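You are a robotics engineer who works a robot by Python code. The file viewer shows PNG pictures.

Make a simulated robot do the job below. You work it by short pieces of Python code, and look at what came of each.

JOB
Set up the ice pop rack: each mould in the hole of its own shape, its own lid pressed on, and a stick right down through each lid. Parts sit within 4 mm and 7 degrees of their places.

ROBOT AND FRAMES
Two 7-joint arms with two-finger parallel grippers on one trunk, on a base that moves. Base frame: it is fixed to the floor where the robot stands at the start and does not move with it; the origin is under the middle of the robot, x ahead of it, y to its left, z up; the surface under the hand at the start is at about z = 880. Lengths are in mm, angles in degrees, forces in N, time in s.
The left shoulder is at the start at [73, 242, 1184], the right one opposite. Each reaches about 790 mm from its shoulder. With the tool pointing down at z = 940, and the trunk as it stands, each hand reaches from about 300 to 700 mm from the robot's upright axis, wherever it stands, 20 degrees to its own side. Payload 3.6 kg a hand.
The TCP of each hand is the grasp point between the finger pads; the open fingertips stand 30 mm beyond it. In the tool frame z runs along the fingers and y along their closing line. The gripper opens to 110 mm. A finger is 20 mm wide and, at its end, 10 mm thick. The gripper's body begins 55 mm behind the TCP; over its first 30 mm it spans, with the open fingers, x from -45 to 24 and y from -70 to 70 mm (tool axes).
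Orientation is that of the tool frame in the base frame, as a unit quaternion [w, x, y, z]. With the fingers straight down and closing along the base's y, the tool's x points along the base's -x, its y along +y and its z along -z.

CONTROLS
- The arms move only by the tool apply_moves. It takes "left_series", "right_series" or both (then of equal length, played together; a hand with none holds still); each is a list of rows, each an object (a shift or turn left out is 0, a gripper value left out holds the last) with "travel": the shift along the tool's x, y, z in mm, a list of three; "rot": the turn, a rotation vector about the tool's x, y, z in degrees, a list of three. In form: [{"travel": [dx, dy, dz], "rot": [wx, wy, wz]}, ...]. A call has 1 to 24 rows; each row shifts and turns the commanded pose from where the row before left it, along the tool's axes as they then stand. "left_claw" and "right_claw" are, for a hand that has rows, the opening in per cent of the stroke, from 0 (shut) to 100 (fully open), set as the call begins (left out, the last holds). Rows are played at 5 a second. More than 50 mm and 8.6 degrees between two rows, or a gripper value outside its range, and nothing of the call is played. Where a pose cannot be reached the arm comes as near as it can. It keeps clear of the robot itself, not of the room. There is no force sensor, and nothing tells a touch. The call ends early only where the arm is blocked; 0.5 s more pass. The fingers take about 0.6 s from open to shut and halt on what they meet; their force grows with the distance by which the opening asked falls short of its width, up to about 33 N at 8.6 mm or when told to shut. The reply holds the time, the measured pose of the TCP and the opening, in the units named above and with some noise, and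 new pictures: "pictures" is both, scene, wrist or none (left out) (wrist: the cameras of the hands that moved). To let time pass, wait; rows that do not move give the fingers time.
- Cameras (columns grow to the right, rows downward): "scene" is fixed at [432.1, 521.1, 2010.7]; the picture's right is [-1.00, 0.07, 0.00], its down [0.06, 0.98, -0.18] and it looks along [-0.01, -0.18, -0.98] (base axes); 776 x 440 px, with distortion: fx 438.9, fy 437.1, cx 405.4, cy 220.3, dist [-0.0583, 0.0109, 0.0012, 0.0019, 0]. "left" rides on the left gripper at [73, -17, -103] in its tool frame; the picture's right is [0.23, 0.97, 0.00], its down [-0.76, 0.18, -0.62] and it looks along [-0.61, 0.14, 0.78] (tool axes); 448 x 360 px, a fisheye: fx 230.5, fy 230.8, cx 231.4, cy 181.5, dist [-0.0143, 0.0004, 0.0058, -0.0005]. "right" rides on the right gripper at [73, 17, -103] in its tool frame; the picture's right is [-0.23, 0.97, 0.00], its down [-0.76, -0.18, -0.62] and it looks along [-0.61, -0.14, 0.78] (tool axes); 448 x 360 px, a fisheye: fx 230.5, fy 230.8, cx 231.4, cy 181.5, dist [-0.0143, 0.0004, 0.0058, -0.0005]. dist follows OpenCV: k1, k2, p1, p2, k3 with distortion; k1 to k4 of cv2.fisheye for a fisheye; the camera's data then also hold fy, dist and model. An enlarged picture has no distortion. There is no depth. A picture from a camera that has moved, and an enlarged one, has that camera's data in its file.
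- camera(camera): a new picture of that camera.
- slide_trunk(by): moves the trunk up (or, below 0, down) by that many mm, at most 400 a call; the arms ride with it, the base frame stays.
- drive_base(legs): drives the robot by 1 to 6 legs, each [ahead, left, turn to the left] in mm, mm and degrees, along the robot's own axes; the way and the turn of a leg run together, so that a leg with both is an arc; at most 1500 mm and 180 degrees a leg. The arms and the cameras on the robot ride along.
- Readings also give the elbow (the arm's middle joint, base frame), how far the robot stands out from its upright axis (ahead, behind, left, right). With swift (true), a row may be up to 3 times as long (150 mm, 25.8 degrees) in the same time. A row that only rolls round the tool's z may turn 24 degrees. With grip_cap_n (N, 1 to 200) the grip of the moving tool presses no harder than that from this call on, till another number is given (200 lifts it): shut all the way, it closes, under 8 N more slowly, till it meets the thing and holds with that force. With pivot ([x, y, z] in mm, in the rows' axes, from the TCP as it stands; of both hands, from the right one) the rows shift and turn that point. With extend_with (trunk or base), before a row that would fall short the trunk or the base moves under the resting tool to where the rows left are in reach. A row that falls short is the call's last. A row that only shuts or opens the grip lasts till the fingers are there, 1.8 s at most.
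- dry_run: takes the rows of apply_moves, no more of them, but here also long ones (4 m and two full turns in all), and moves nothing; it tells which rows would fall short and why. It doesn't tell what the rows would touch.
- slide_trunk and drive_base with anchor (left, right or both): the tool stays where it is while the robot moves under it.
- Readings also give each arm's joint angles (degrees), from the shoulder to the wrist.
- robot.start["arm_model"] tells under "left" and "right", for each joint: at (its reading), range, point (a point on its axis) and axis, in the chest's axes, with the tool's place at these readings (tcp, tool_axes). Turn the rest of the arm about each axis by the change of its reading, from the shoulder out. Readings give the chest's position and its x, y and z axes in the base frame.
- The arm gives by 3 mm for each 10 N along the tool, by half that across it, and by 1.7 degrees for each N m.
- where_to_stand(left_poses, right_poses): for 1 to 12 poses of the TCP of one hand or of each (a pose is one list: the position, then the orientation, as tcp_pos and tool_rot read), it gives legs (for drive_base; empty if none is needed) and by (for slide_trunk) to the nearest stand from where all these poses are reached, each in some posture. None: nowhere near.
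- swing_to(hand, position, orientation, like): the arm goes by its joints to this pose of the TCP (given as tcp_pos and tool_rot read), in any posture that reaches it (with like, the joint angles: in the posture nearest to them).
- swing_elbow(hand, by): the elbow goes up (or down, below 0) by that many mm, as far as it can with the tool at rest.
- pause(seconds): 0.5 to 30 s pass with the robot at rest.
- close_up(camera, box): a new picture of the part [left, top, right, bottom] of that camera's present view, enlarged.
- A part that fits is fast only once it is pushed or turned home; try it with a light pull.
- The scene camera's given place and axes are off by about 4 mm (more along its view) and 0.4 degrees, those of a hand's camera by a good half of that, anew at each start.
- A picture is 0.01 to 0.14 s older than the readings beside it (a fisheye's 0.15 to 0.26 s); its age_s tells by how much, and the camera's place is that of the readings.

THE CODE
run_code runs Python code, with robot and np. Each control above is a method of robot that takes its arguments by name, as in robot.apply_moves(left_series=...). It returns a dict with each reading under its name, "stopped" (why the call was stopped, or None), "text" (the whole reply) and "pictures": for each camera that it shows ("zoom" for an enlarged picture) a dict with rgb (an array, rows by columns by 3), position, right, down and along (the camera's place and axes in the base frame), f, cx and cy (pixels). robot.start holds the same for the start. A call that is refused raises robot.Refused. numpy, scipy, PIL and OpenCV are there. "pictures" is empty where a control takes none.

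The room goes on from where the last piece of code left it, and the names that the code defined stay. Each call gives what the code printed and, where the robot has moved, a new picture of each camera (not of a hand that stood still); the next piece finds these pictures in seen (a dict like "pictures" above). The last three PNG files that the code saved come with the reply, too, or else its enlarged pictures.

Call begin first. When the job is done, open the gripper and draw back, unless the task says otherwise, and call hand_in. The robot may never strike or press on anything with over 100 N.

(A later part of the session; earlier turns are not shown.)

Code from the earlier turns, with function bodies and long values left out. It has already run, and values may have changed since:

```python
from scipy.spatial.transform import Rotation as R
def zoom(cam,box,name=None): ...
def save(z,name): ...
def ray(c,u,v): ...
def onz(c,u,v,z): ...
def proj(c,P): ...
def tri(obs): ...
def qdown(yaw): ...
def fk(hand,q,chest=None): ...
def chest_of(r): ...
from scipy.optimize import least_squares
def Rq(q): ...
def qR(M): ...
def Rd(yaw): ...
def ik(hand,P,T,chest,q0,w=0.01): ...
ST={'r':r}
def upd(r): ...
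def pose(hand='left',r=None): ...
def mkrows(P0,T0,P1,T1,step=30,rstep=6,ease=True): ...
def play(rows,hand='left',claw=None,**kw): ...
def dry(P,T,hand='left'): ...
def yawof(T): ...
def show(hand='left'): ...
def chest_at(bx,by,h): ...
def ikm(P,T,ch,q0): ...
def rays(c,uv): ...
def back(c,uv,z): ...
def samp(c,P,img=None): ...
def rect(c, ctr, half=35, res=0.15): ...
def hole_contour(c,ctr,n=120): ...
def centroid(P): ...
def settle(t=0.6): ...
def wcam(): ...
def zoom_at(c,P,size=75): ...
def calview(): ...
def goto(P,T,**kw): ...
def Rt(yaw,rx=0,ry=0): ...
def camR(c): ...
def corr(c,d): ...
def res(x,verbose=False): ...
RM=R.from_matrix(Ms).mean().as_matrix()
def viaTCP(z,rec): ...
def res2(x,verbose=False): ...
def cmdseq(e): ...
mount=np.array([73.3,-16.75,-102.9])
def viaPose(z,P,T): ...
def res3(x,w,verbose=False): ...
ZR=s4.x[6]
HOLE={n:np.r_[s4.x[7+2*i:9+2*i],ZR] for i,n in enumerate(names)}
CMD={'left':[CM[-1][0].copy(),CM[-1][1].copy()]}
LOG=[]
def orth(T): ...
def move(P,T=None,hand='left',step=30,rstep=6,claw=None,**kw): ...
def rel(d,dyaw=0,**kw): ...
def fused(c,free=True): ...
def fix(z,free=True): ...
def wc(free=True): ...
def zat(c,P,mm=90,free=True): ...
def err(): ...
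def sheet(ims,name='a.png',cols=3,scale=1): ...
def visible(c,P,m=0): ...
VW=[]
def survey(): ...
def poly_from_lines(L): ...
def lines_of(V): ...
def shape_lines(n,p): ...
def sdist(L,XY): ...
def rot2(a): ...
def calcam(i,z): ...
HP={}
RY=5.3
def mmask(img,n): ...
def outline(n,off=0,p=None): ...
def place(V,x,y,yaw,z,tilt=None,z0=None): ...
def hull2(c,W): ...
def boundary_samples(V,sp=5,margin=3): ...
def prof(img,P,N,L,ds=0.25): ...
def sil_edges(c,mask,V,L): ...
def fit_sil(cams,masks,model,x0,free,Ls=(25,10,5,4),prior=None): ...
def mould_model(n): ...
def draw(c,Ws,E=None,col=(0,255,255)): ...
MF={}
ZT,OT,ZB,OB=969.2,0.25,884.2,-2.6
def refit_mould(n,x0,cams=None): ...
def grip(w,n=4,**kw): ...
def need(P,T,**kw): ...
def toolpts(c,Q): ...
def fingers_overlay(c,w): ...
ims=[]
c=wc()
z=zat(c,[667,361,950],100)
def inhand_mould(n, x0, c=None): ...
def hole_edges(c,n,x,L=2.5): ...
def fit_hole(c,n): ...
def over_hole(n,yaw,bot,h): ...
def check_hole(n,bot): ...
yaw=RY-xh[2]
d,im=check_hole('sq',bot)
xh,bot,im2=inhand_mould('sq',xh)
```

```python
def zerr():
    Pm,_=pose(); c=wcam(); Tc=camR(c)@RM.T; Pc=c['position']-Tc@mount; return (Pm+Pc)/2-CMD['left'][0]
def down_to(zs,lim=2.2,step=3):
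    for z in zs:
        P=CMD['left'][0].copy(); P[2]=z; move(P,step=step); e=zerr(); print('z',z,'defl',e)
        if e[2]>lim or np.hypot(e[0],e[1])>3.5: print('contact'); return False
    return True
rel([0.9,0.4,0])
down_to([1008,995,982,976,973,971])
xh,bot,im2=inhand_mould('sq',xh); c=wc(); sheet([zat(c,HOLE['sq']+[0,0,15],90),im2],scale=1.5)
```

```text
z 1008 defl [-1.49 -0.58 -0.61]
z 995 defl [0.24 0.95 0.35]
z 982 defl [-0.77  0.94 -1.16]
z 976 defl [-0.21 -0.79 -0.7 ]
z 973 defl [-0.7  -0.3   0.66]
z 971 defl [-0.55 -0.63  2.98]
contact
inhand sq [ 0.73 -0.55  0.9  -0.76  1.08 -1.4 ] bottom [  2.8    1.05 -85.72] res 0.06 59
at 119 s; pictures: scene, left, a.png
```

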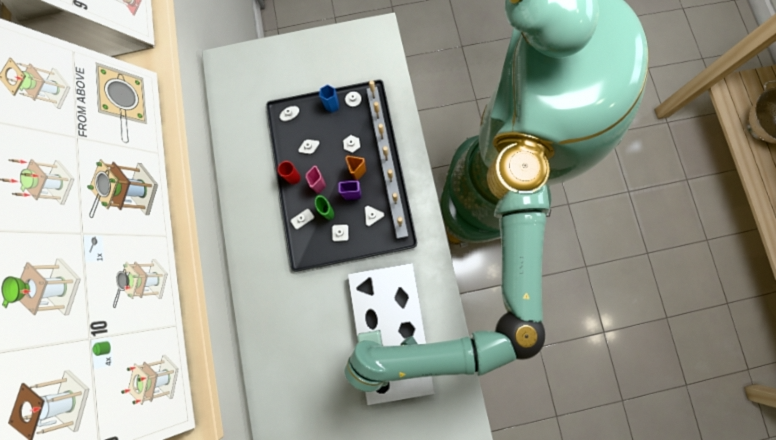

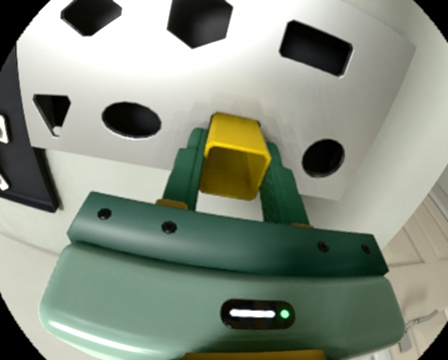

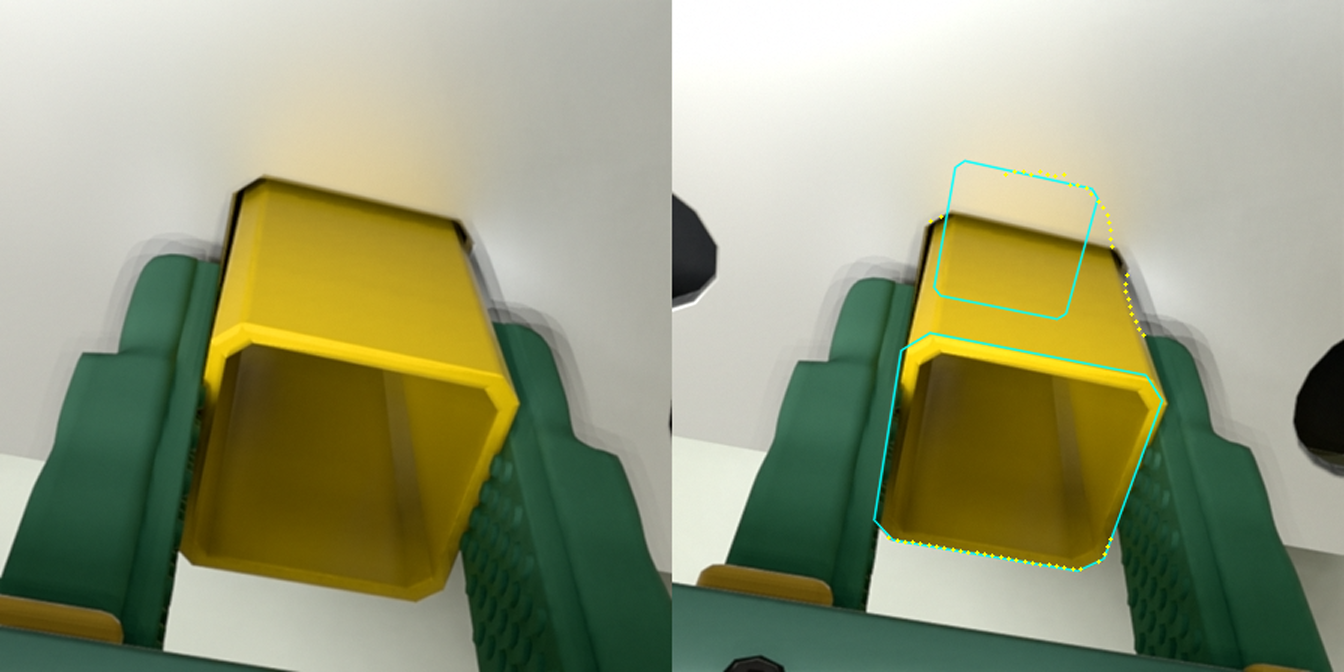

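```python
rel([0,0,2.5],step=3); grip(38,3); grip(52,3); rel([0,0,45],step=10); settle(); err()
c=wc(); z=zat(c,HOLE['sq']+[0,0,30],90); 
rel([0,0,50],step=20); settle(); c=wc(); z2=zat(c,HOLE['sq']+[0,0,30],90)
sheet([z,z2],scale=1.5)
```

```text
cmd [ 507.12  635.04 1018.5 ] yaw 5.45 err [-0.12 -0.24 -1.2 ] [ 0.01 -0.11  0.06] w 52.2 q [101.0, 109.3, -84.2, 88.0, 130.2, -120.4, 45.1] elz 1170.4
at 126 s; pictures: scene, left, a.png
```

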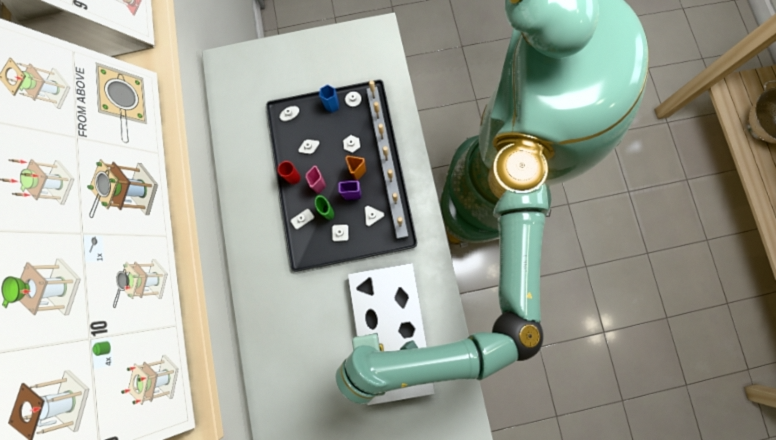

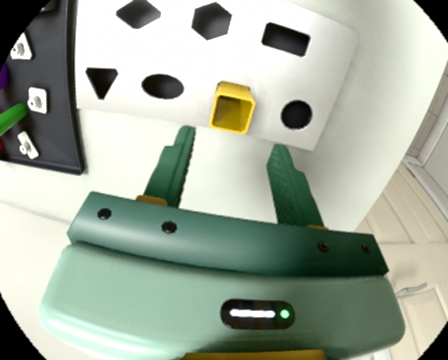

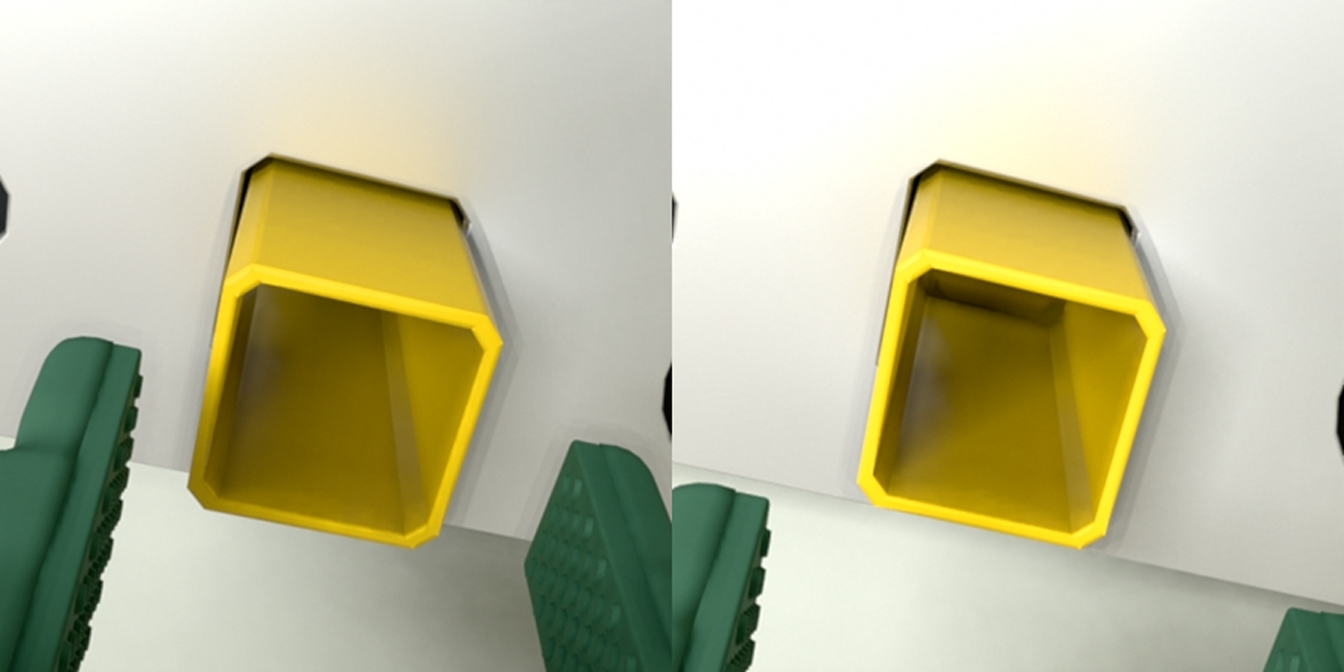

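```python
G={}
def pick_mould(n,yaw,width,off=(0,0),opening=None):
    # off: TCP offset from the shape centre, in the shape's frame
    x=MF[n][:3].copy(); th0=x[2]
    tcp=lambda x:x[:2]+rot2(x[2])@np.array(off,float)
    P=CMD['left'][0]
    if P[2]<1050: rel([0,0,1060-P[2]])
    need(np.r_[tcp(x),1060],yaw,claw=(opening or width+18)/1.1)
    need(np.r_[tcp(x),1012],yaw,step=15)
    x1,im=refit_mould(n,x)
    if np.linalg.norm(x1[:2]-x[:2])>3 or abs(x1[2]-x[2])>3: save(im,'a.png'); raise RuntimeError('refit differs')
    x=(x+x1)/2; yaw=yaw+x[2]-th0
    need(np.r_[tcp(x),970],yaw,step=8); e=zerr(); print('defl',e)
    if e[2]>2.5: raise RuntimeError('contact on the way down')
    grip(width+4); grip(0,5); err()
    rel([0,0,12],step=4); rel([0,0,96],step=20)
    o=-rot2(x[2]-yaw)@np.array(off,float)
    xh,bot,im2=inhand_mould(n,[o[0],o[1],x[2]-yaw,-0.8]); G.update(n=n,xh=xh,bot=bot,ims=[im,im2],width=width)
def bring_mould(theta):
    n,xh,bot=G['n'],G['xh'],G['bot']; yaw=theta-xh[2]
    P=over_hole(n,yaw,bot,6); need(np.r_[P[:2],1078],yaw); need(P,yaw,step=12); err()
    d,im=check_hole(n,bot); G['d']=d; G['ims'].append(im); sheet(G['ims'],scale=1.2)
def seat_mould():
    n=G['n']; d=G['d']
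    if np.linalg.norm(d)>2.5: raise RuntimeError('large correction')
    rel(np.r_[d*0.7,0]); dz=-0.8-G['xh'][3]
    ok=down_to([1008,995,982,977])
    if not ok: raise RuntimeError('early contact')
    down_to([974,972.5,971,969.5],lim=1.8)
    e=zerr(); rel([0,0,max(0,e[2]-0.5)],step=3); print('release at',CMD['left'][0])
    grip(G['width']+1,3); grip(G['width']+13,3); rel([0,0,45],step=10); rel([0,0,45],step=20); settle()
    c=wc(); G['after']=zat(c,HOLE[n]+[0,0,30],90)
pick_mould('round',0,39.6); bring_mould(RY)
```

```text
refit round [704.55 174.38  -0.04] d [ 0.98 -0.16  0.  ] res 0.15 78
defl [-0.77 -0.83 -0.48]
cmd [704.06 174.46 970.  ] yaw -0.00 err [ 0.74 -0.86  0.1 ] [-0.23  0.11  0.  ] w 38.8 q [86.5, 39.3, -67.9, 69.9, 118.8, -123.4, 90.1] elz 1121.9
inhand round [ 0.09 -0.04 -0.04 -1.06  0.26 -0.19] bottom [  0.37   0.35 -86.06] res 0.07 69
cmd [ 499.77  711.85 1021.34] yaw 5.34 err [-0.97 -0.05 -0.74] [-0.11 -0.12  0.16] w 38.8 q [101.8, 106.7, -81.7, 68.9, 128.7, -123.6, 30.1] elz 1163.9
hole round [500.78 711.31   5.3 ] d [ 0.67 -0.92] n 19 res 0.08 bottom [499.39 712.23 935.13] need [ 1.38 -0.93]
at 148 s; pictures: scene, left, a.png
```

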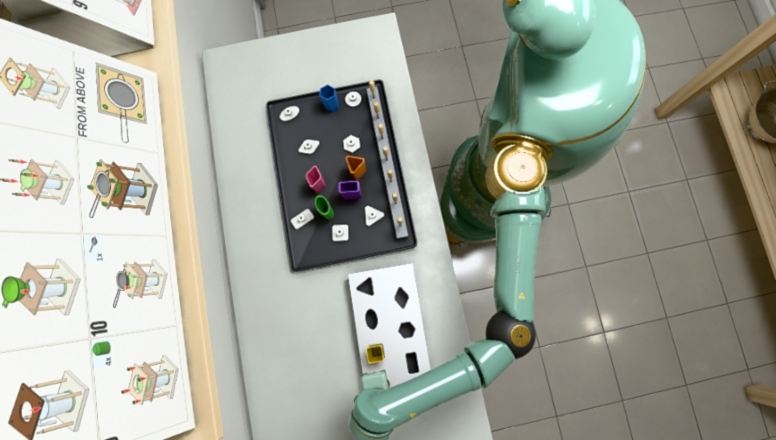

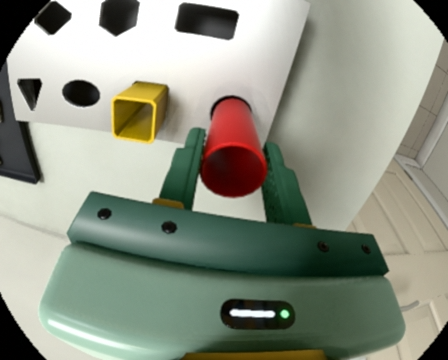

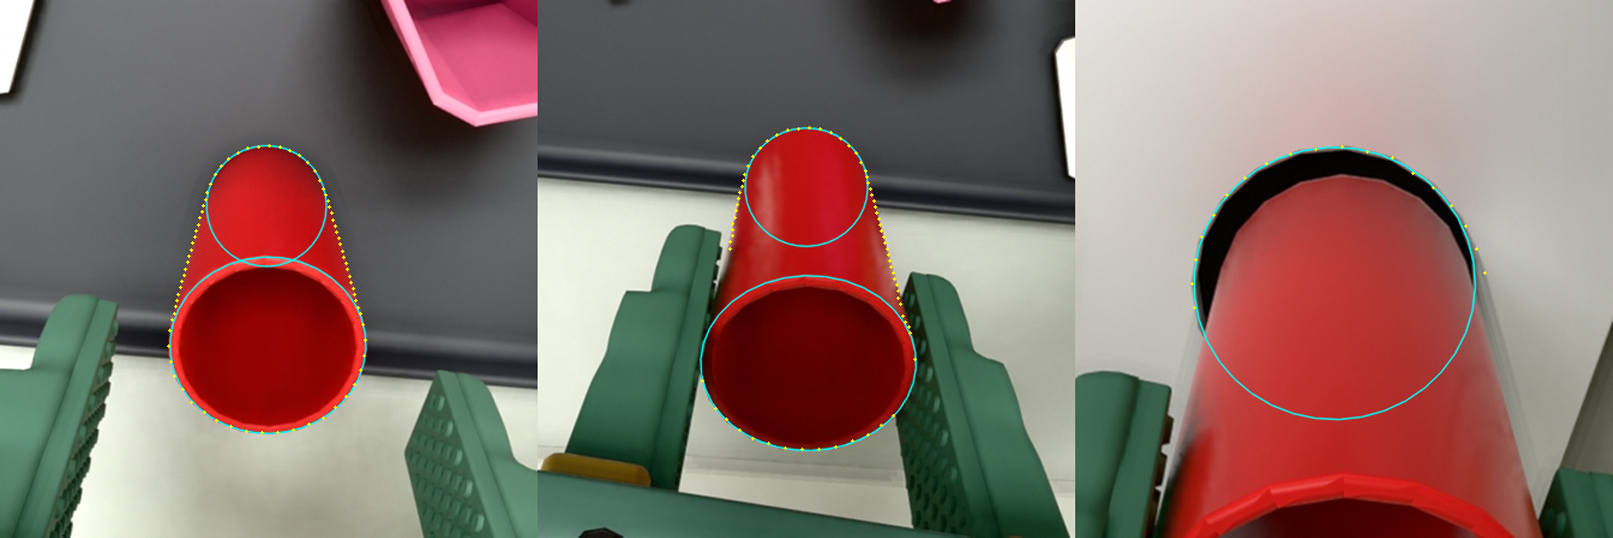

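```python
seat_mould(); a=G['after']
pick_mould('rect',-89.9,50.5,opening=66); G['ims'].insert(0,a); bring_mould(RY+180); sheet(G['ims'],cols=4)
```

```text
z 1008 defl [-1.25  0.36 -0.08]
z 995 defl [-0.86  1.08 -0.61]
z 982 defl [-1.22  0.97 -0.61]
z 977 defl [-0.94  0.82 -0.7 ]
z 974 defl [-1.14 -0.47 -0.1 ]
z 972.5 defl [-1.22 -0.52  1.42]
z 971 defl [-1.26 -0.67  2.93]
contact
release at [500.74 711.2  973.43]
refit rect [548.72 233.09  89.77] d [-0.24  0.15 -0.33] res 0.40 132
defl [-0.38  0.37  1.11]
cmd [548.84 233.01 970.  ] yaw -90.06 err [-1.04 -1.41 -0.5 ] [-0.08 -0.24  0.06] w 48.7 q [80.8, 65.7, -68.9, 117.8, 125.8, -119.8, 21.0] elz 1127.9
inhand rect [  3.17   0.79 179.69  -4.87  -1.11   1.77] bottom [  0.54  -0.86 -89.81] res 0.08 98
cmd [ 423.11  666.39 1025.09] yaw 5.61 err [-1.81 -0.59 -0.39] [-0.22 -0.13 -0.1 ] w 48.9 q [104.5, 123.1, -82.6, 94.9, 133.7, -127.3, 42.0] elz 1157.0
hole rect [423.96 664.99   5.06] d [ 0.22 -0.6 ] n 69 res 0.06 bottom [422.87 665.43 935.01] need [ 1.09 -0.44]
at 183 s; pictures: scene, left, a.png
```

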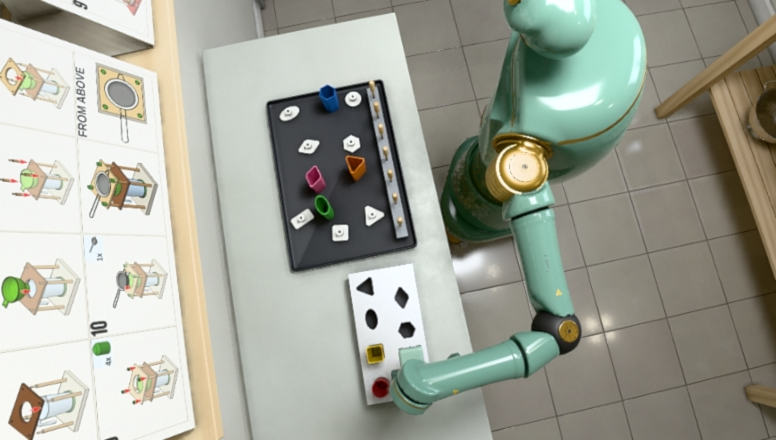

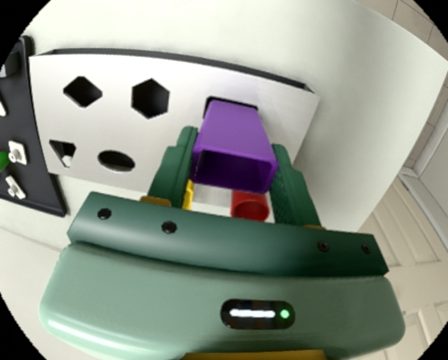

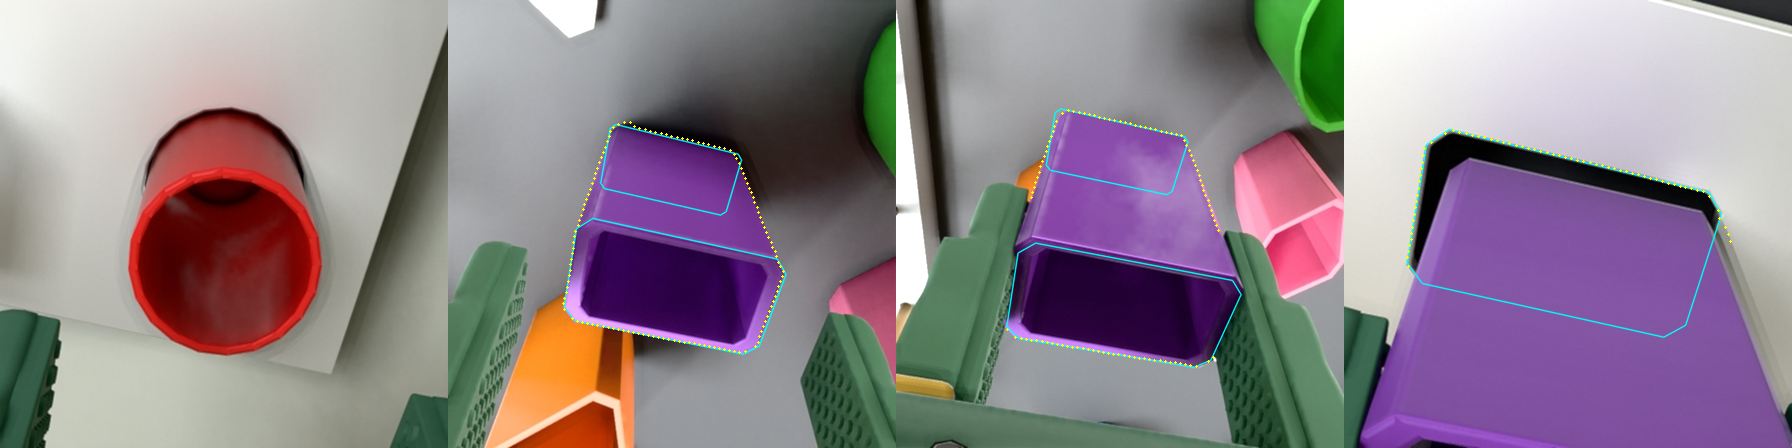

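```python
def outl(n,s,o): return poly_from_lines([(a,d*s+o) for a,d in shape_lines(n,HP[n])])
def sm(n): return lambda x:np.vstack([place(outl(n,1+x[3]/20,x[4]-x[3]),x[0],x[1],x[2],x[7]),place(outl(n,1+x[5]/20,x[6]-x[5]),x[0],x[1],x[2],x[8])])
SH={};ims=[]
for n in ['rect','oval','dia','tri','hex','sq']:
    cams=[v['M'+n] for v in VW if 'M'+n in v]; masks=[mmask(c['rgb'],n) for c in cams]
    x,e,E=fit_sil(cams,masks,sm(n),[*MF[n][:3],0,.25,-2.6,-2.6,969.2,884.2],range(7),Ls=(10,6,4,4),prior=np.array([0,0,.001,.1,0,.1,0,0,0]))
    print(n,x,'%.2f'%e,len(cams)); SH[n]=x
    k=int(np.argmax([len(e) for e in E])); W=sm(n)(x)
    ims.append(draw(cams[k],[W[:len(W)//2],W[len(W)//2:]],E[k]))
sheet(ims,cols=3)
```

```text
rect [548.68 232.9   89.95   0.07   0.15  -3.09  -2.82 969.2  884.2 ] 0.08 2
oval [615.77 274.39  21.86   0.83   0.13  -1.73  -2.97 969.2  884.2 ] 0.12 5
dia [635.45 199.39 -11.98   0.68   0.19  -2.04  -2.7  969.2  884.2 ] 0.13 7
tri [532.67 173.02  76.02   1.48   0.21  -1.57  -2.6  969.2  884.2 ] 0.09 4
hex [593.83 -25.19  26.67  -0.     0.27  -2.6   -2.65 969.2  884.2 ] 0.15 3
sq [667.26 361.48  30.34   0.04   0.59   5.57  -3.51 969.2  884.2 ] 0.12 3
at 183 s; pictures: a.png
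```

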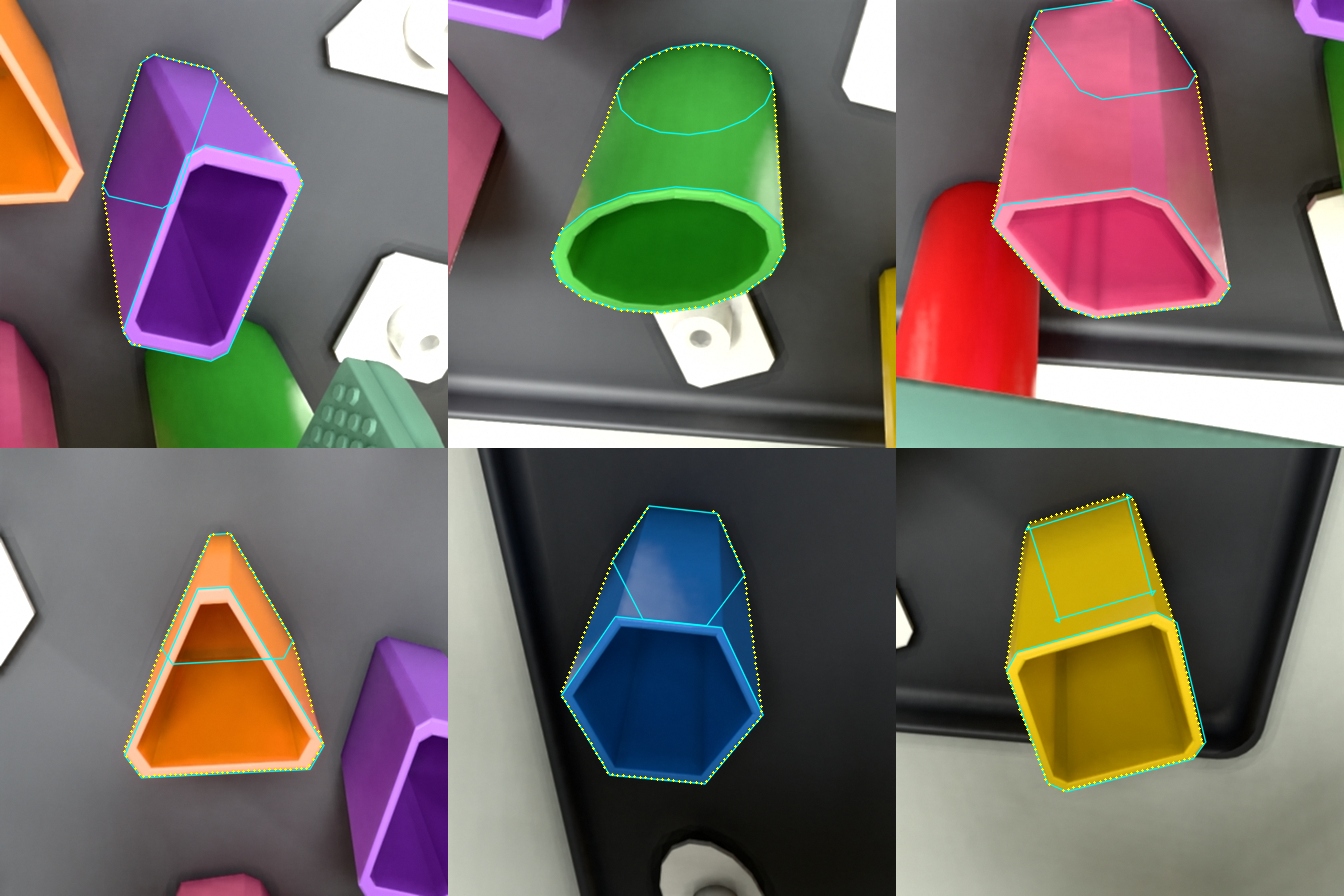

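```python
TOP={n:outl(n,1+a/20,b-a) for n,(a,b) in dict(rect=(.07,.15),oval=(.83,.13),dia=(.68,.19),tri=(1.48,.21),hex=(0,.27),sq=(.4,.4),round=(0,.35)).items()}
BS=0.862
def mould_model(n):
    return lambda x:np.vstack([place(TOP[n],x[0],x[1],x[2],x[3]),place(TOP[n]*BS,x[0],x[1],x[2],x[5])])
for n in SH: MF[n][:3]=SH[n][:3]
def inhand_mould(n,x0,c=None):
    settle(); c=wc(); Rh=c['T']@Rd(0).T
    def model(x):
        Wl=np.vstack([place(TOP[n],x[0],x[1],x[2],x[3],x[4:6],x[3]),place(TOP[n]*BS,x[0],x[1],x[2],x[3]-85,x[4:6],x[3])])
        return c['P']+Wl@Rh.T
    x0=np.r_[x0,0,0][:6]
    z=zat(c,model(x0).mean(0)+[0,0,12],105); m=mmask(z['rgb'],n)
    x,e,E=fit_sil([z],[m],model,x0,[0,1,3,4,5] if n=='round' else range(6),Ls=(15,8,5,4),prior=np.array([.1,.1,.1,.7,.1,.1]))
    W=model(x); bot=(W[len(W)//2:].mean(0)-c['P'])@Rh
    print('inhand',n,x,'bottom',bot,'res %.2f'%e,len(E[0]))
    return x,bot,draw(z,[W[:len(W)//2],W[len(W)//2:]],E[0])
xh,bot,im2=inhand_mould('rect',[0,0,180,-0.8]); d,im=check_hole('rect',bot); G.update(xh=xh,bot=bot,d=d); sheet([im,im2],scale=1.4)
```

```text
inhand rect [  1.02   0.11 179.75  -2.73  -0.39   0.36] bottom [  0.48  -0.46 -87.73] res 0.04 98
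hole rect [424.   664.97   5.05] d [ 0.26 -0.62] n 69 res 0.06 bottom [422.77 665.83 937.11] need [ 1.23 -0.86]
at 184 s; pictures: scene, a.png
```

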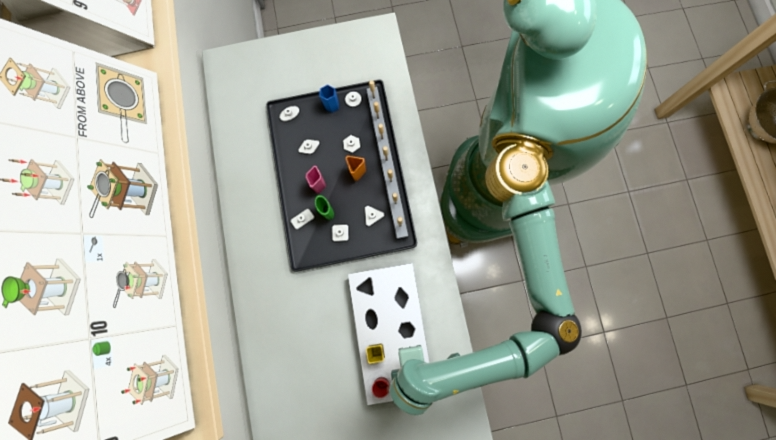

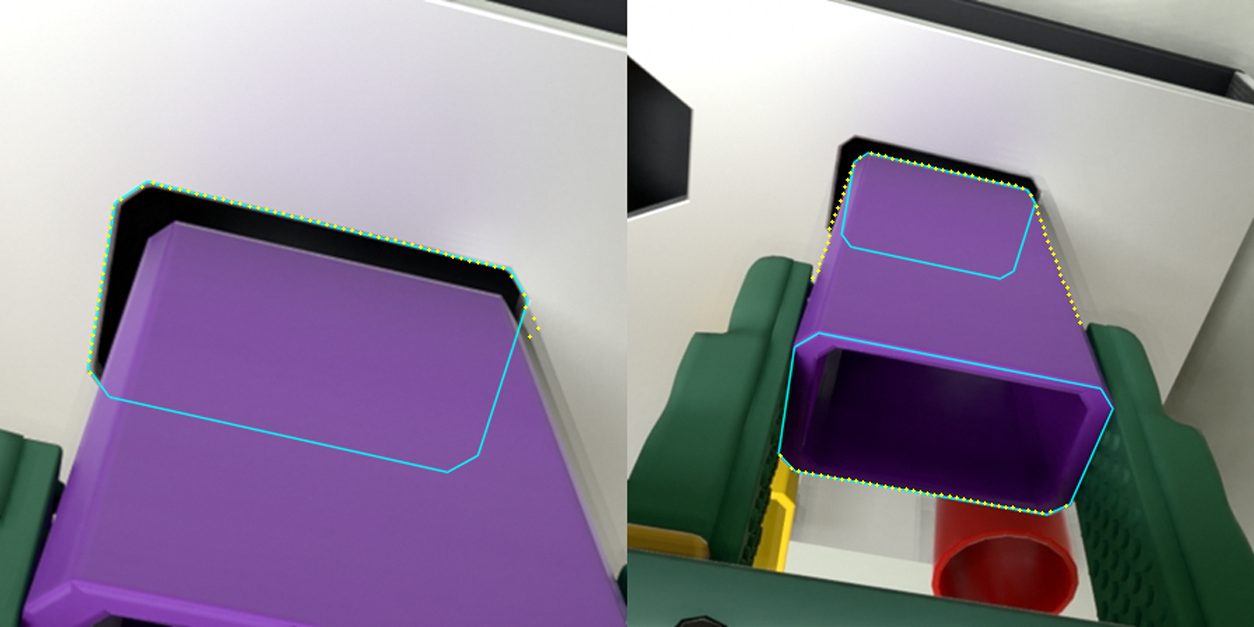

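```python
def seat_mould():
    n=G['n']; d=G['d']
    if np.linalg.norm(d)>2.5: raise RuntimeError('large correction')
    rel(np.r_[d*0.7,0])
    ok=down_to([1012,1006,995,984,979])
    if not ok: raise RuntimeError('early contact')
    down_to([976,974,972.5,971,969.5],lim=1.8)
    e=zerr(); rel([0,0,max(0,e[2]-0.5)],step=3); print('release at',CMD['left'][0])
    grip(G['width']+1,3); grip(G['width']+13,3); rel([0,0,45],step=10); rel([0,0,45],step=20); settle()
    c=wc(); G['after']=zat(c,HOLE[n]+[0,0,30],90)
seat_mould(); a=G['after']
pick_mould('oval',21.9-90,31.6,opening=48); G['ims'].insert(0,a); bring_mould(RY); sheet(G['ims'],cols=4)
```

```text
z 1012 defl [-0.57 -0.19 -0.98]
z 1006 defl [-1.02 -0.18 -0.19]
z 995 defl [-0.36  0.19 -0.72]
z 984 defl [0.37 0.13 0.  ]
z 979 defl [-0.76  0.1  -0.27]
z 976 defl [ 0.19 -0.19  0.56]
z 974 defl [-0.85  0.99  1.56]
z 972.5 defl [-0.76  0.87  3.04]
contact
release at [423.97 665.79 975.04]
refit oval [615.97 274.21  22.14] d [ 0.2  -0.18  0.28] res 0.16 101
defl [-0.07 -0.51  0.58]
cmd [615.87 274.3  970.  ] yaw -67.96 err [-0.87 -0.2   2.  ] [ 0.06  0.09 -0.12] w 29.9 q [75.5, 63.8, -60.8, 101.3, 124.5, -123.7, 28.8] elz 1117.7
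inhand oval [-0.12 -0.16 89.95 -2.5   0.49 -0.36] bottom [  0.41   0.57 -87.5 ] res 0.05 63
cmd [ 514.31  556.68 1022.78] yaw -84.65 err [-1.91 -0.98  0.72] [ 0.17 -0.15 -0.09] w 29.9 q [100.4, 107.9, -83.4, 102.0, 132.4, -120.8, -29.4] elz 1176.5
hole oval [514.99 555.73   6.64] d [ 0.07 -0.59] n 57 res 0.11 bottom [513.99 556.24 935.98] need [ 1.   -0.51]
at 218 s; pictures: scene, left, a.png
```

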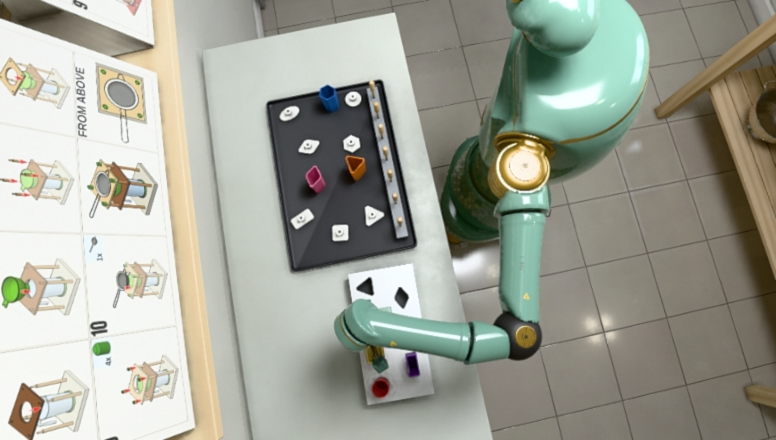

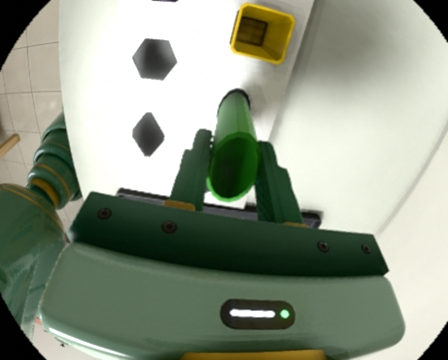

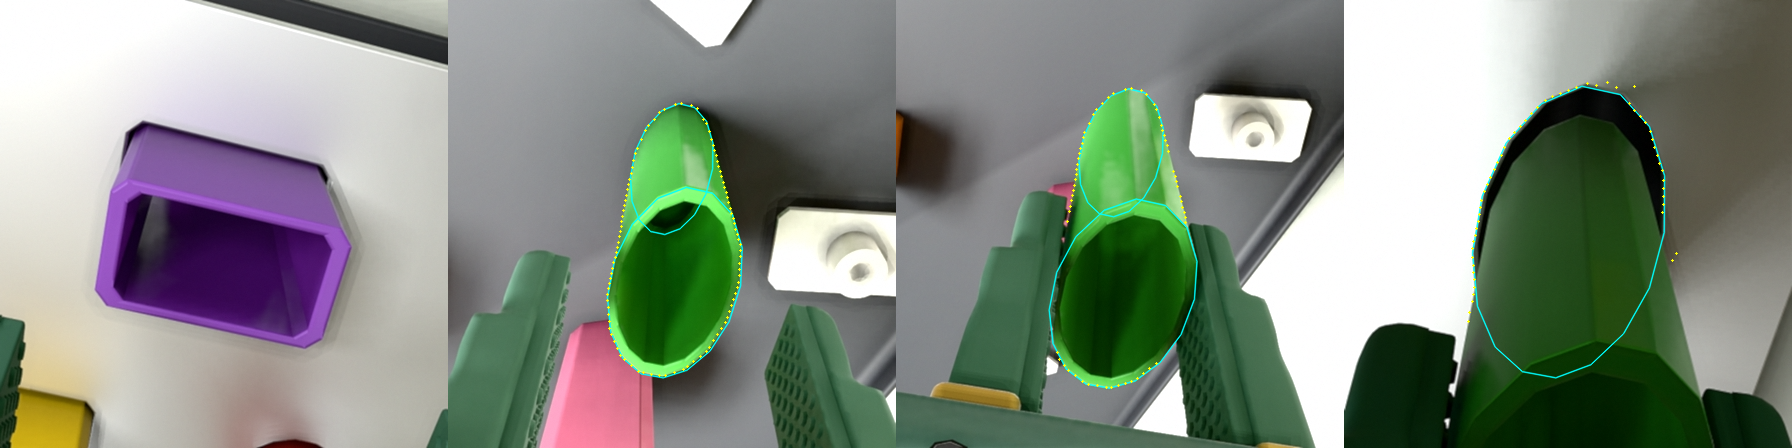

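```python
seat_mould(); a=G['after']
pick_mould('dia',-11.98+55.92,35.0,opening=58); G['ims'].insert(0,a); bring_mould(RY); sheet(G['ims'],cols=4)
```

```text
z 1012 defl [-0.2   0.13  0.9 ]
z 1006 defl [-0.35 -0.44  1.12]
z 995 defl [-1.54  0.59  0.44]
z 984 defl [-1.11  0.3  -0.24]
z 979 defl [-0.58 -0.81  1.25]
z 976 defl [-0.73  0.34  0.16]
z 974 defl [-1.06 -0.21  1.63]
z 972.5 defl [-1.14 -0.35  3.14]
contact
release at [515.01 556.33 975.14]
refit dia [635.36 197.71 -12.82] d [-0.09 -1.68 -0.84] res 0.17 119
defl [-0.04  0.71  1.56]
cmd [635.4  198.55 970.  ] yaw 43.52 err [ 0.1  -0.25  1.5 ] [-0.06 -0.15 -0.09] w 33.7 q [90.6, 52.7, -80.6, 93.0, 122.4, -113.6, 140.4] elz 1149.7
inhand dia [  0.81  -0.   -55.3   -3.64   0.68   0.04] bottom [  0.75   1.   -88.63] res 0.03 98
cmd [ 439.    508.72 1023.91] yaw 60.60 err [-1.1   0.78  3.59] [-0.14 -0.21 -0.18] w 33.7 q [102.6, 119.3, -82.6, 123.1, 137.2, -123.3, 127.1] elz 1166.5
hole dia [438.27 510.69   5.4 ] d [-0.22  0.83] n 63 res 0.04 bottom [438.08 510.13 937.07] need [0.19 0.56]
at 256 s; pictures: scene, left, a.png
```

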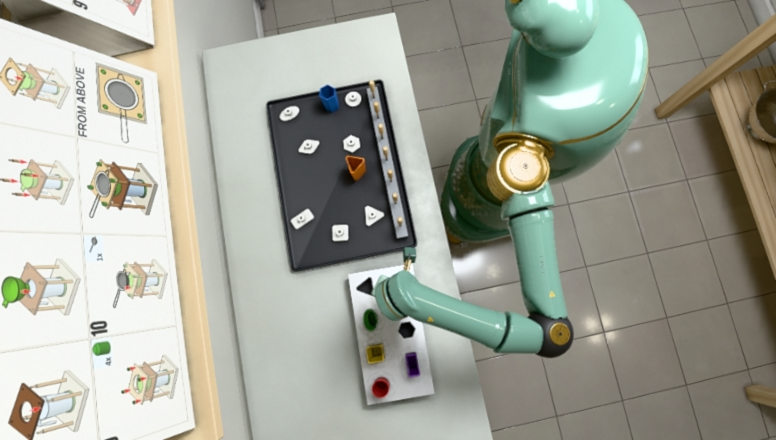

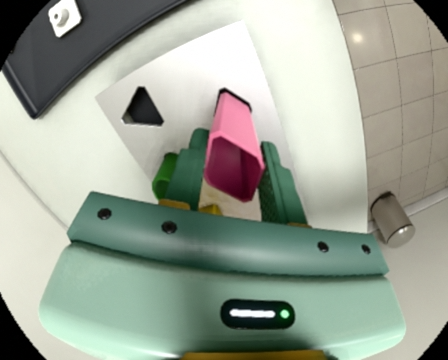

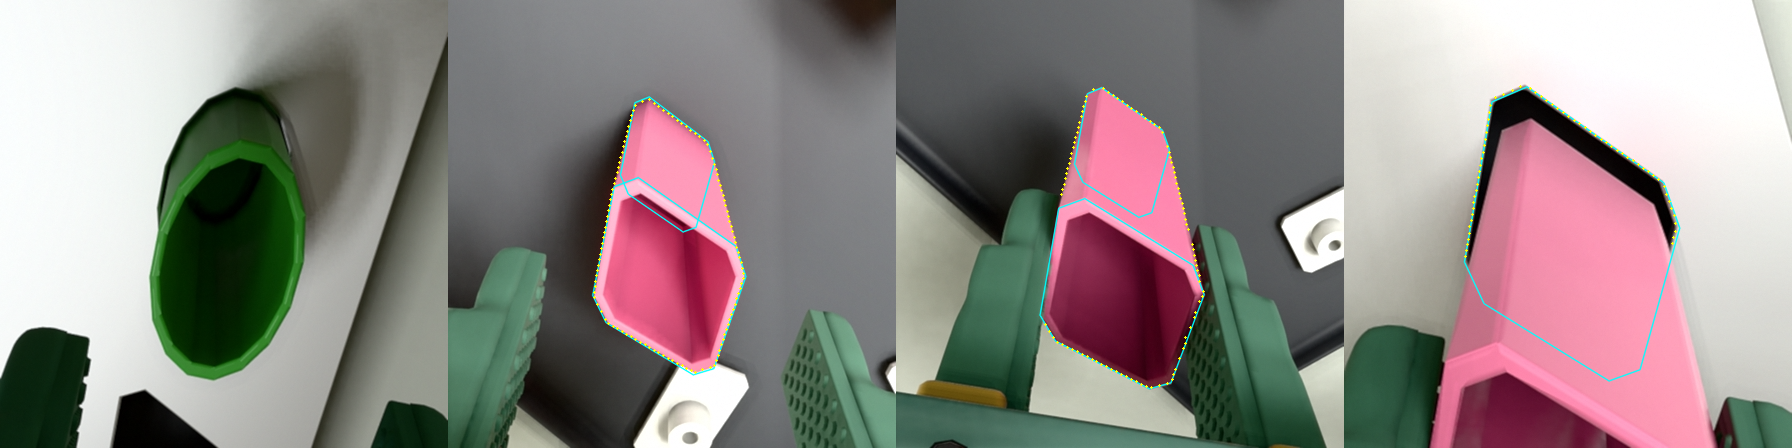

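```python
for i,(P,e,a) in enumerate(LOG[-75:]): print(i,P,e,a)
print(ST['r']['text'])
```

```text
0 [ 506.22  634.64 1075.33] [-2.52  0.76 -0.53] [-0.13  0.34  0.06]
1 [ 506.22  634.64 1021.33] [-1.72 -0.44 -1.43] [-0.11 -0.12  0.17]
2 [ 507.12  635.04 1021.33] [-1.62 -0.64  0.37] [-0.11 -0.12  0.06]
3 [ 507.12  635.04 1008.  ] [-1.92 -0.54 -0.2 ] [-0.11 -0.12  0.06]
4 [507.12 635.04 995.  ] [-0.62  0.16  0.3 ] [-0.11 -0.12  0.06]
5 [507.12 635.04 982.  ] [-0.22  0.76 -0.7 ] [-0.11 -0.12  0.17]
6 [507.12 635.04 976.  ] [ 0.18 -0.04 -0.2 ] [-0.11 -0.12  0.06]
7 [507.12 635.04 973.  ] [-0.62 -0.74  1.  ] [ 0.01 -0.11  0.17]
8 [507.12 635.04 971.  ] [-0.62 -1.04  2.9 ] [ 0.23 -0.1   0.17]
9 [507.12 635.04 973.5 ] [-0.62 -0.74  0.5 ] [ 0.01 -0.11  0.06]
10 [ 507.12  635.04 1018.5 ] [-0.12 -0.34 -1.1 ] [ 0.01 -0.11  0.06]
11 [ 507.12  635.04 1068.5 ] [-1.12 -0.84 -1.3 ] [ 0.01 -0.11  0.06]
12 [ 703.57  174.55 1060.  ] [-0.57 -1.65 -0.6 ] [-0.23  0.    0.  ]
13 [ 703.57  174.55 1012.  ] [0.43 0.15 1.2 ] [-0.23  0.    0.  ]
14 [704.06 174.46 970.  ] [ 0.24 -1.66  0.  ] [-0.23  0.    0.  ]
15 [704.06 174.46 982.  ] [-0.76 -0.36  0.8 ] [-0.23  0.11  0.  ]
16 [ 704.06  174.46 1078.  ] [-1.56 -0.66  1.1 ] [-0.23  0.11  0.  ]
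17 [ 499.77  711.85 1078.  ] [-0.77 -0.15 -0.6 ] [-0.11 -0.12  0.16]
18 [ 499.77  711.85 1021.34] [-0.97 -0.05 -0.74] [-0.11 -0.12  0.16]
19 [ 500.74  711.2  1021.34] [-0.54 -0.1  -0.34] [-0.11 -0.01  0.16]
20 [ 500.74  711.2  1008.  ] [-1.64  0.1   0.3 ] [-0.11 -0.12  0.05]
21 [500.74 711.2  995.  ] [-1.74  0.8  -0.8 ] [-0.11 -0.12  0.16]
22 [500.74 711.2  982.  ] [-1.74  1.1  -0.7 ] [-0.11 -0.12  0.16]
23 [500.74 711.2  977.  ] [-1.04  0.3  -0.6 ] [-0.11 -0.01  0.16]
24 [500.74 711.2  974.  ] [-1.44 -0.9   0.5 ] [-0.11 -0.01  0.05]
25 [500.74 711.2  972.5 ] [-1.54 -0.9   2.  ] [-0.11 -0.12  0.05]
26 [500.74 711.2  971.  ] [-1.54 -1.1   3.5 ] [ 0.01 -0.11  0.05]
27 [500.74 711.2  973.43] [-1.44 -0.9   1.07] [-0.11 -0.01  0.05]
28 [ 500.74  711.2  1018.43] [-1.34  0.4   0.77] [0.   0.   0.16]
29 [ 500.74  711.2  1063.43] [-2.54  0.6  -0.63] [-0.01  0.11  0.16]
30 [ 548.96  232.93 1060.  ] [-1.36  0.27 -0.3 ] [ 0.   -0.32 -0.1 ]
31 [ 548.96  232.93 1012.  ] [-1.36  0.37  0.8 ] [ 0.   -0.32 -0.1 ]
32 [548.84 233.01 970.  ] [-0.64 -0.11  1.4 ] [-0.08 -0.24  0.06]
33 [548.84 233.01 982.  ] [-1.84 -0.11  0.7 ] [-0.08 -0.24  0.06]
34 [ 548.84  233.01 1078.  ] [ 0.06 -1.31  1.5 ] [-0.08 -0.24  0.06]
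35 [ 423.11  666.39 1078.  ] [-1.21  0.61  1.  ] [0.34 0.02 0.01]
36 [ 423.11  666.39 1025.09] [-1.81 -0.59 -0.39] [-0.22 -0.13 -0.1 ]
37 [ 423.97  665.79 1025.09] [-1.57  1.51  0.51] [-0.23 -0.01 -0.1 ]
38 [ 423.97  665.79 1012.  ] [-0.37 -0.79 -0.5 ] [-0.22 -0.13 -0.1 ]
39 [ 423.97  665.79 1006.  ] [-1.27  0.31 -0.1 ] [-0.22 -0.13  0.01]
40 [423.97 665.79 995.  ] [-0.17  0.61 -0.8 ] [-0.23 -0.01  0.01]
41 [423.97 665.79 984.  ] [ 0.03  0.61 -0.1 ] [-0.22 -0.13 -0.1 ]
42 [423.97 665.79 979.  ] [ 0.23  0.21 -0.3 ] [-0.22 -0.13 -0.1 ]
43 [423.97 665.79 976.  ] [ 0.53 -0.39  0.7 ] [-0.22 -0.13 -0.1 ]
44 [423.97 665.79 974.  ] [-1.97  0.71  1.2 ] [-0.22 -0.13  0.01]
45 [423.97 665.79 972.5 ] [-1.87  0.61  2.7 ] [-0.11 -0.01  0.01]
46 [423.97 665.79 975.04] [-1.57  0.61  0.56] [-0.22 -0.13 -0.1 ]
47 [ 423.97  665.79 1020.04] [-2.37 -0.19  0.16] [-0.22 -0.13 -0.1 ]
48 [ 423.97  665.79 1065.04] [-0.17 -0.39 -0.54] [-0.22 -0.13 -0.1 ]
49 [ 615.77  274.39 1060.  ] [ 0.03 -0.89  1.1 ] [0.06 0.09 0.02]
50 [ 615.77  274.39 1012.  ] [-0.37  0.51  1.1 ] [0.06 0.09 0.02]
51 [615.87 274.3  970.  ] [ 0.53 -1.1   0.2 ] [ 0.06  0.09 -0.12]
52 [615.87 274.3  982.  ] [-1.87  0.7   1.3 ] [ 0.13  0.19 -0.12]
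53 [ 615.87  274.3  1078.  ] [ 0.03 -0.2   2.  ] [ 0.06  0.09 -0.12]
54 [ 514.31  556.68 1078.  ] [-0.91 -0.88  1.8 ] [ 0.17 -0.15 -0.09]
55 [ 514.31  556.68 1022.78] [-1.91 -0.98  0.72] [ 0.17 -0.15 -0.09]
56 [ 515.01  556.33 1022.78] [-0.81  0.57  1.72] [ 0.01 -0.16 -0.09]
57 [ 515.01  556.33 1012.  ] [-0.01 -0.53  0.3 ] [ 0.17 -0.15 -0.09]
58 [ 515.01  556.33 1006.  ] [-0.41 -0.73  1.7 ] [ 0.01 -0.16 -0.09]
59 [515.01 556.33 995.  ] [-0.91  0.27  0.4 ] [ 0.17 -0.15 -0.09]
60 [515.01 556.33 984.  ] [-0.61 -0.23 -0.9 ] [ 0.17 -0.15 -0.09]
61 [515.01 556.33 979.  ] [-0.11 -1.23  1.  ] [ 0.17 -0.15 -0.09]
62 [515.01 556.33 976.  ] [-0.61 -0.73  0.5 ] [ 0.17 -0.15 -0.09]
63 [515.01 556.33 974.  ] [-0.81 -0.83  1.7 ] [ 0.01 -0.16 -0.09]
64 [515.01 556.33 972.5 ] [-0.91 -1.03  3.2 ] [ 0.17 -0.15 -0.09]
65 [515.01 556.33 975.14] [-0.51  0.27  0.96] [ 0.17 -0.15 -0.09]
66 [ 515.01  556.33 1020.14] [-1.41  0.97  1.16] [ 0.01 -0.16 -0.09]
67 [ 515.01  556.33 1065.14] [-0.01  0.17  1.96] [ 0.16  0.01 -0.09]
68 [ 635.45  199.39 1060.  ] [-0.35  0.81  1.6 ] [ 0.23 -0.28  0.11]
69 [ 635.45  199.39 1012.  ] [ 0.75 -0.09 -0.5 ] [ 0.23 -0.28  0.  ]
70 [635.4  198.55 970.  ] [-0.    0.15  1.6 ] [ 0.4  -0.09  0.02]
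71 [635.4  198.55 982.  ] [0.9  0.45 2.8 ] [-0.06 -0.15 -0.09]
72 [ 635.4   198.55 1078.  ] [-1.2  -0.85  2.5 ] [-0.06 -0.15 -0.09]
73 [ 439.    508.72 1078.  ] [-0.8  -1.12  1.  ] [-0.14 -0.21 -0.18]
74 [ 439.    508.72 1023.91] [-1.1   0.78  3.59] [-0.14 -0.21 -0.18]
time: 255.8
left_tcp_pos: [437.9, 509.4, 1027.6]
left_tool_rot: [0.001, -0.503, 0.864, -0.002]
left_grip_width: 33.7
left_joint angles: [102.6, 119.3, -82.6, 123.2, 137.3, -123.3, 127.1]
left_elbow: [167.2, 598.1, 1166.5]
right_tcp_pos: [127.6, -427.3, 1197.9]
right_tool_rot: [-0.002, 0.256, 0.967, 0.001]
right_grip_width: 110.4
right_joint angles: [57.1, 113.0, -14.0, 119.3, -115.3, 146.0, 154.7]
right_elbow: [-131.3, -417.6, 1268.9]
trunk travel left (down, up): [-285.0, 478.0]
robot x, y, heading: [35.7, 84.0, -19.8]
stands out: [318.0, 289.0, 602.0, 605.0]
chest position: [89.6, 64.7, 1173.2]
chest axes: [[0.9288, -0.3342, -0.1601], [0.3385, 0.941, 0.0], [0.1507, -0.0542, 0.9871]]
at 256 s; pictures: none, as the robot has not moved
```

```python
def move(P,T=None,hand='left',step=30,rstep=6,claw=None,adapt=0.25,**kw):
    P0,T0=CMD[hand]; P=np.array(P,float)
    if T is None: T=T0
    elif np.isscalar(T): T=Rd(T)
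    rows=mkrows(P0,T0,P,T,step,rstep)
    r=play(rows,hand,claw,**kw); CMD[hand]=[P.copy(),orth(T)]
    Pm,Tm=pose(hand); LOG.append((P.copy(),Pm-P,np.degrees(R.from_matrix(Tm@T.T).as_rotvec())))
    if adapt and hand=='left' and np.linalg.norm(P-P0)>4:
        e=zerr()
        if np.linalg.norm(e)<5: CMD[hand][0]=P+adapt*e
        else: print('large error',e)
    return r
def down_to(zs,lim=2.2,step=3,adapt=0):
    for z in zs:
        P=CMD['left'][0].copy(); P[2]=z; move(P,step=step,adapt=adapt); e=zerr(); print('z',z,'defl',e)
        if e[2]>lim or np.hypot(e[0],e[1])>3.5: print('contact'); return False
    return True
CMD['left'][0]+=np.array([-0.5,0,2.0])
def seat_mould():
    n=G['n']; d=G['d']; dz=-0.8-G['xh'][3]
    if np.linalg.norm(d)>2.5: raise RuntimeError('large correction')
    rel(np.r_[d*0.7,0])
    ok=down_to([1012+dz,1006+dz,995,984,978+dz])
    if not ok: raise RuntimeError('early contact')
    down_to(np.array([975,973.5,972,970.5,969])+dz,lim=1.6)
    e=zerr(); rel([0,0,max(0,e[2]-0.5)],step=3,adapt=0); print('release at',CMD['left'][0])
    grip(G['width']+1,3); grip(G['width']+13,3); rel([0,0,45],step=10); rel([0,0,45],step=20); settle()
    c=wc(); G['after']=zat(c,HOLE[n]+[0,0,30],90)
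seat_mould(); a=G['after']
pick_mould('tri',76.02-90,41.9,off=(4.9,0),opening=58); G['ims'].insert(0,a); bring_mould(RY+120); sheet(G['ims'],cols=4)
```

```text
z 1014.8392262158317 defl [-0.74  0.79  0.34]
z 1008.8392262158317 defl [-0.07  0.33  0.68]
z 995 defl [-0.47  1.14 -0.12]
z 984 defl [-0.84  0.85  0.11]
z 980.8392262158317 defl [-0.33  0.46  0.56]
z 977.8392262158317 defl [ 0.49  1.03 -0.09]
z 976.3392262158317 defl [-0.46  0.36 -0.34]
z 974.8392262158317 defl [-0.33  0.26  0.82]
z 973.3392262158317 defl [-0.19  0.69  1.8 ]
contact
release at [438.63 509.11 974.64]
refit tri [532.55 172.57  76.2 ] d [-0.12 -0.45  0.17] res 0.13 126
defl [ 0.35 -0.5  -0.18]
cmd [533.91 177.39 969.94] yaw -13.89 err [-0.31  0.51  0.16] [ 0.    0.   -0.13] w 41.0 q [79.8, 56.2, -68.6, 117.6, 125.8, -123.3, 107.5] elz 1116.1
inhand tri [ 0.2  -5.09 90.25 -0.76  0.23  0.1 ] bottom [  0.05  -4.75 -85.76] res 0.03 96
cmd [ 518.66  482.25 1021.  ] yaw 35.05 err [-0.06 -0.15  0.2 ] [-0.18  0.18 -0.03] w 41.0 q [100.0, 103.1, -83.5, 111.5, 133.5, -119.6, 104.0] elz 1176.5
hole tri [521.47 479.16   5.07] d [0.15 0.69] n 55 res 0.04 bottom [521.48 478.05 935.31] need [-0.02  1.11]
at 290 s; pictures: scene, left, a.png
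```

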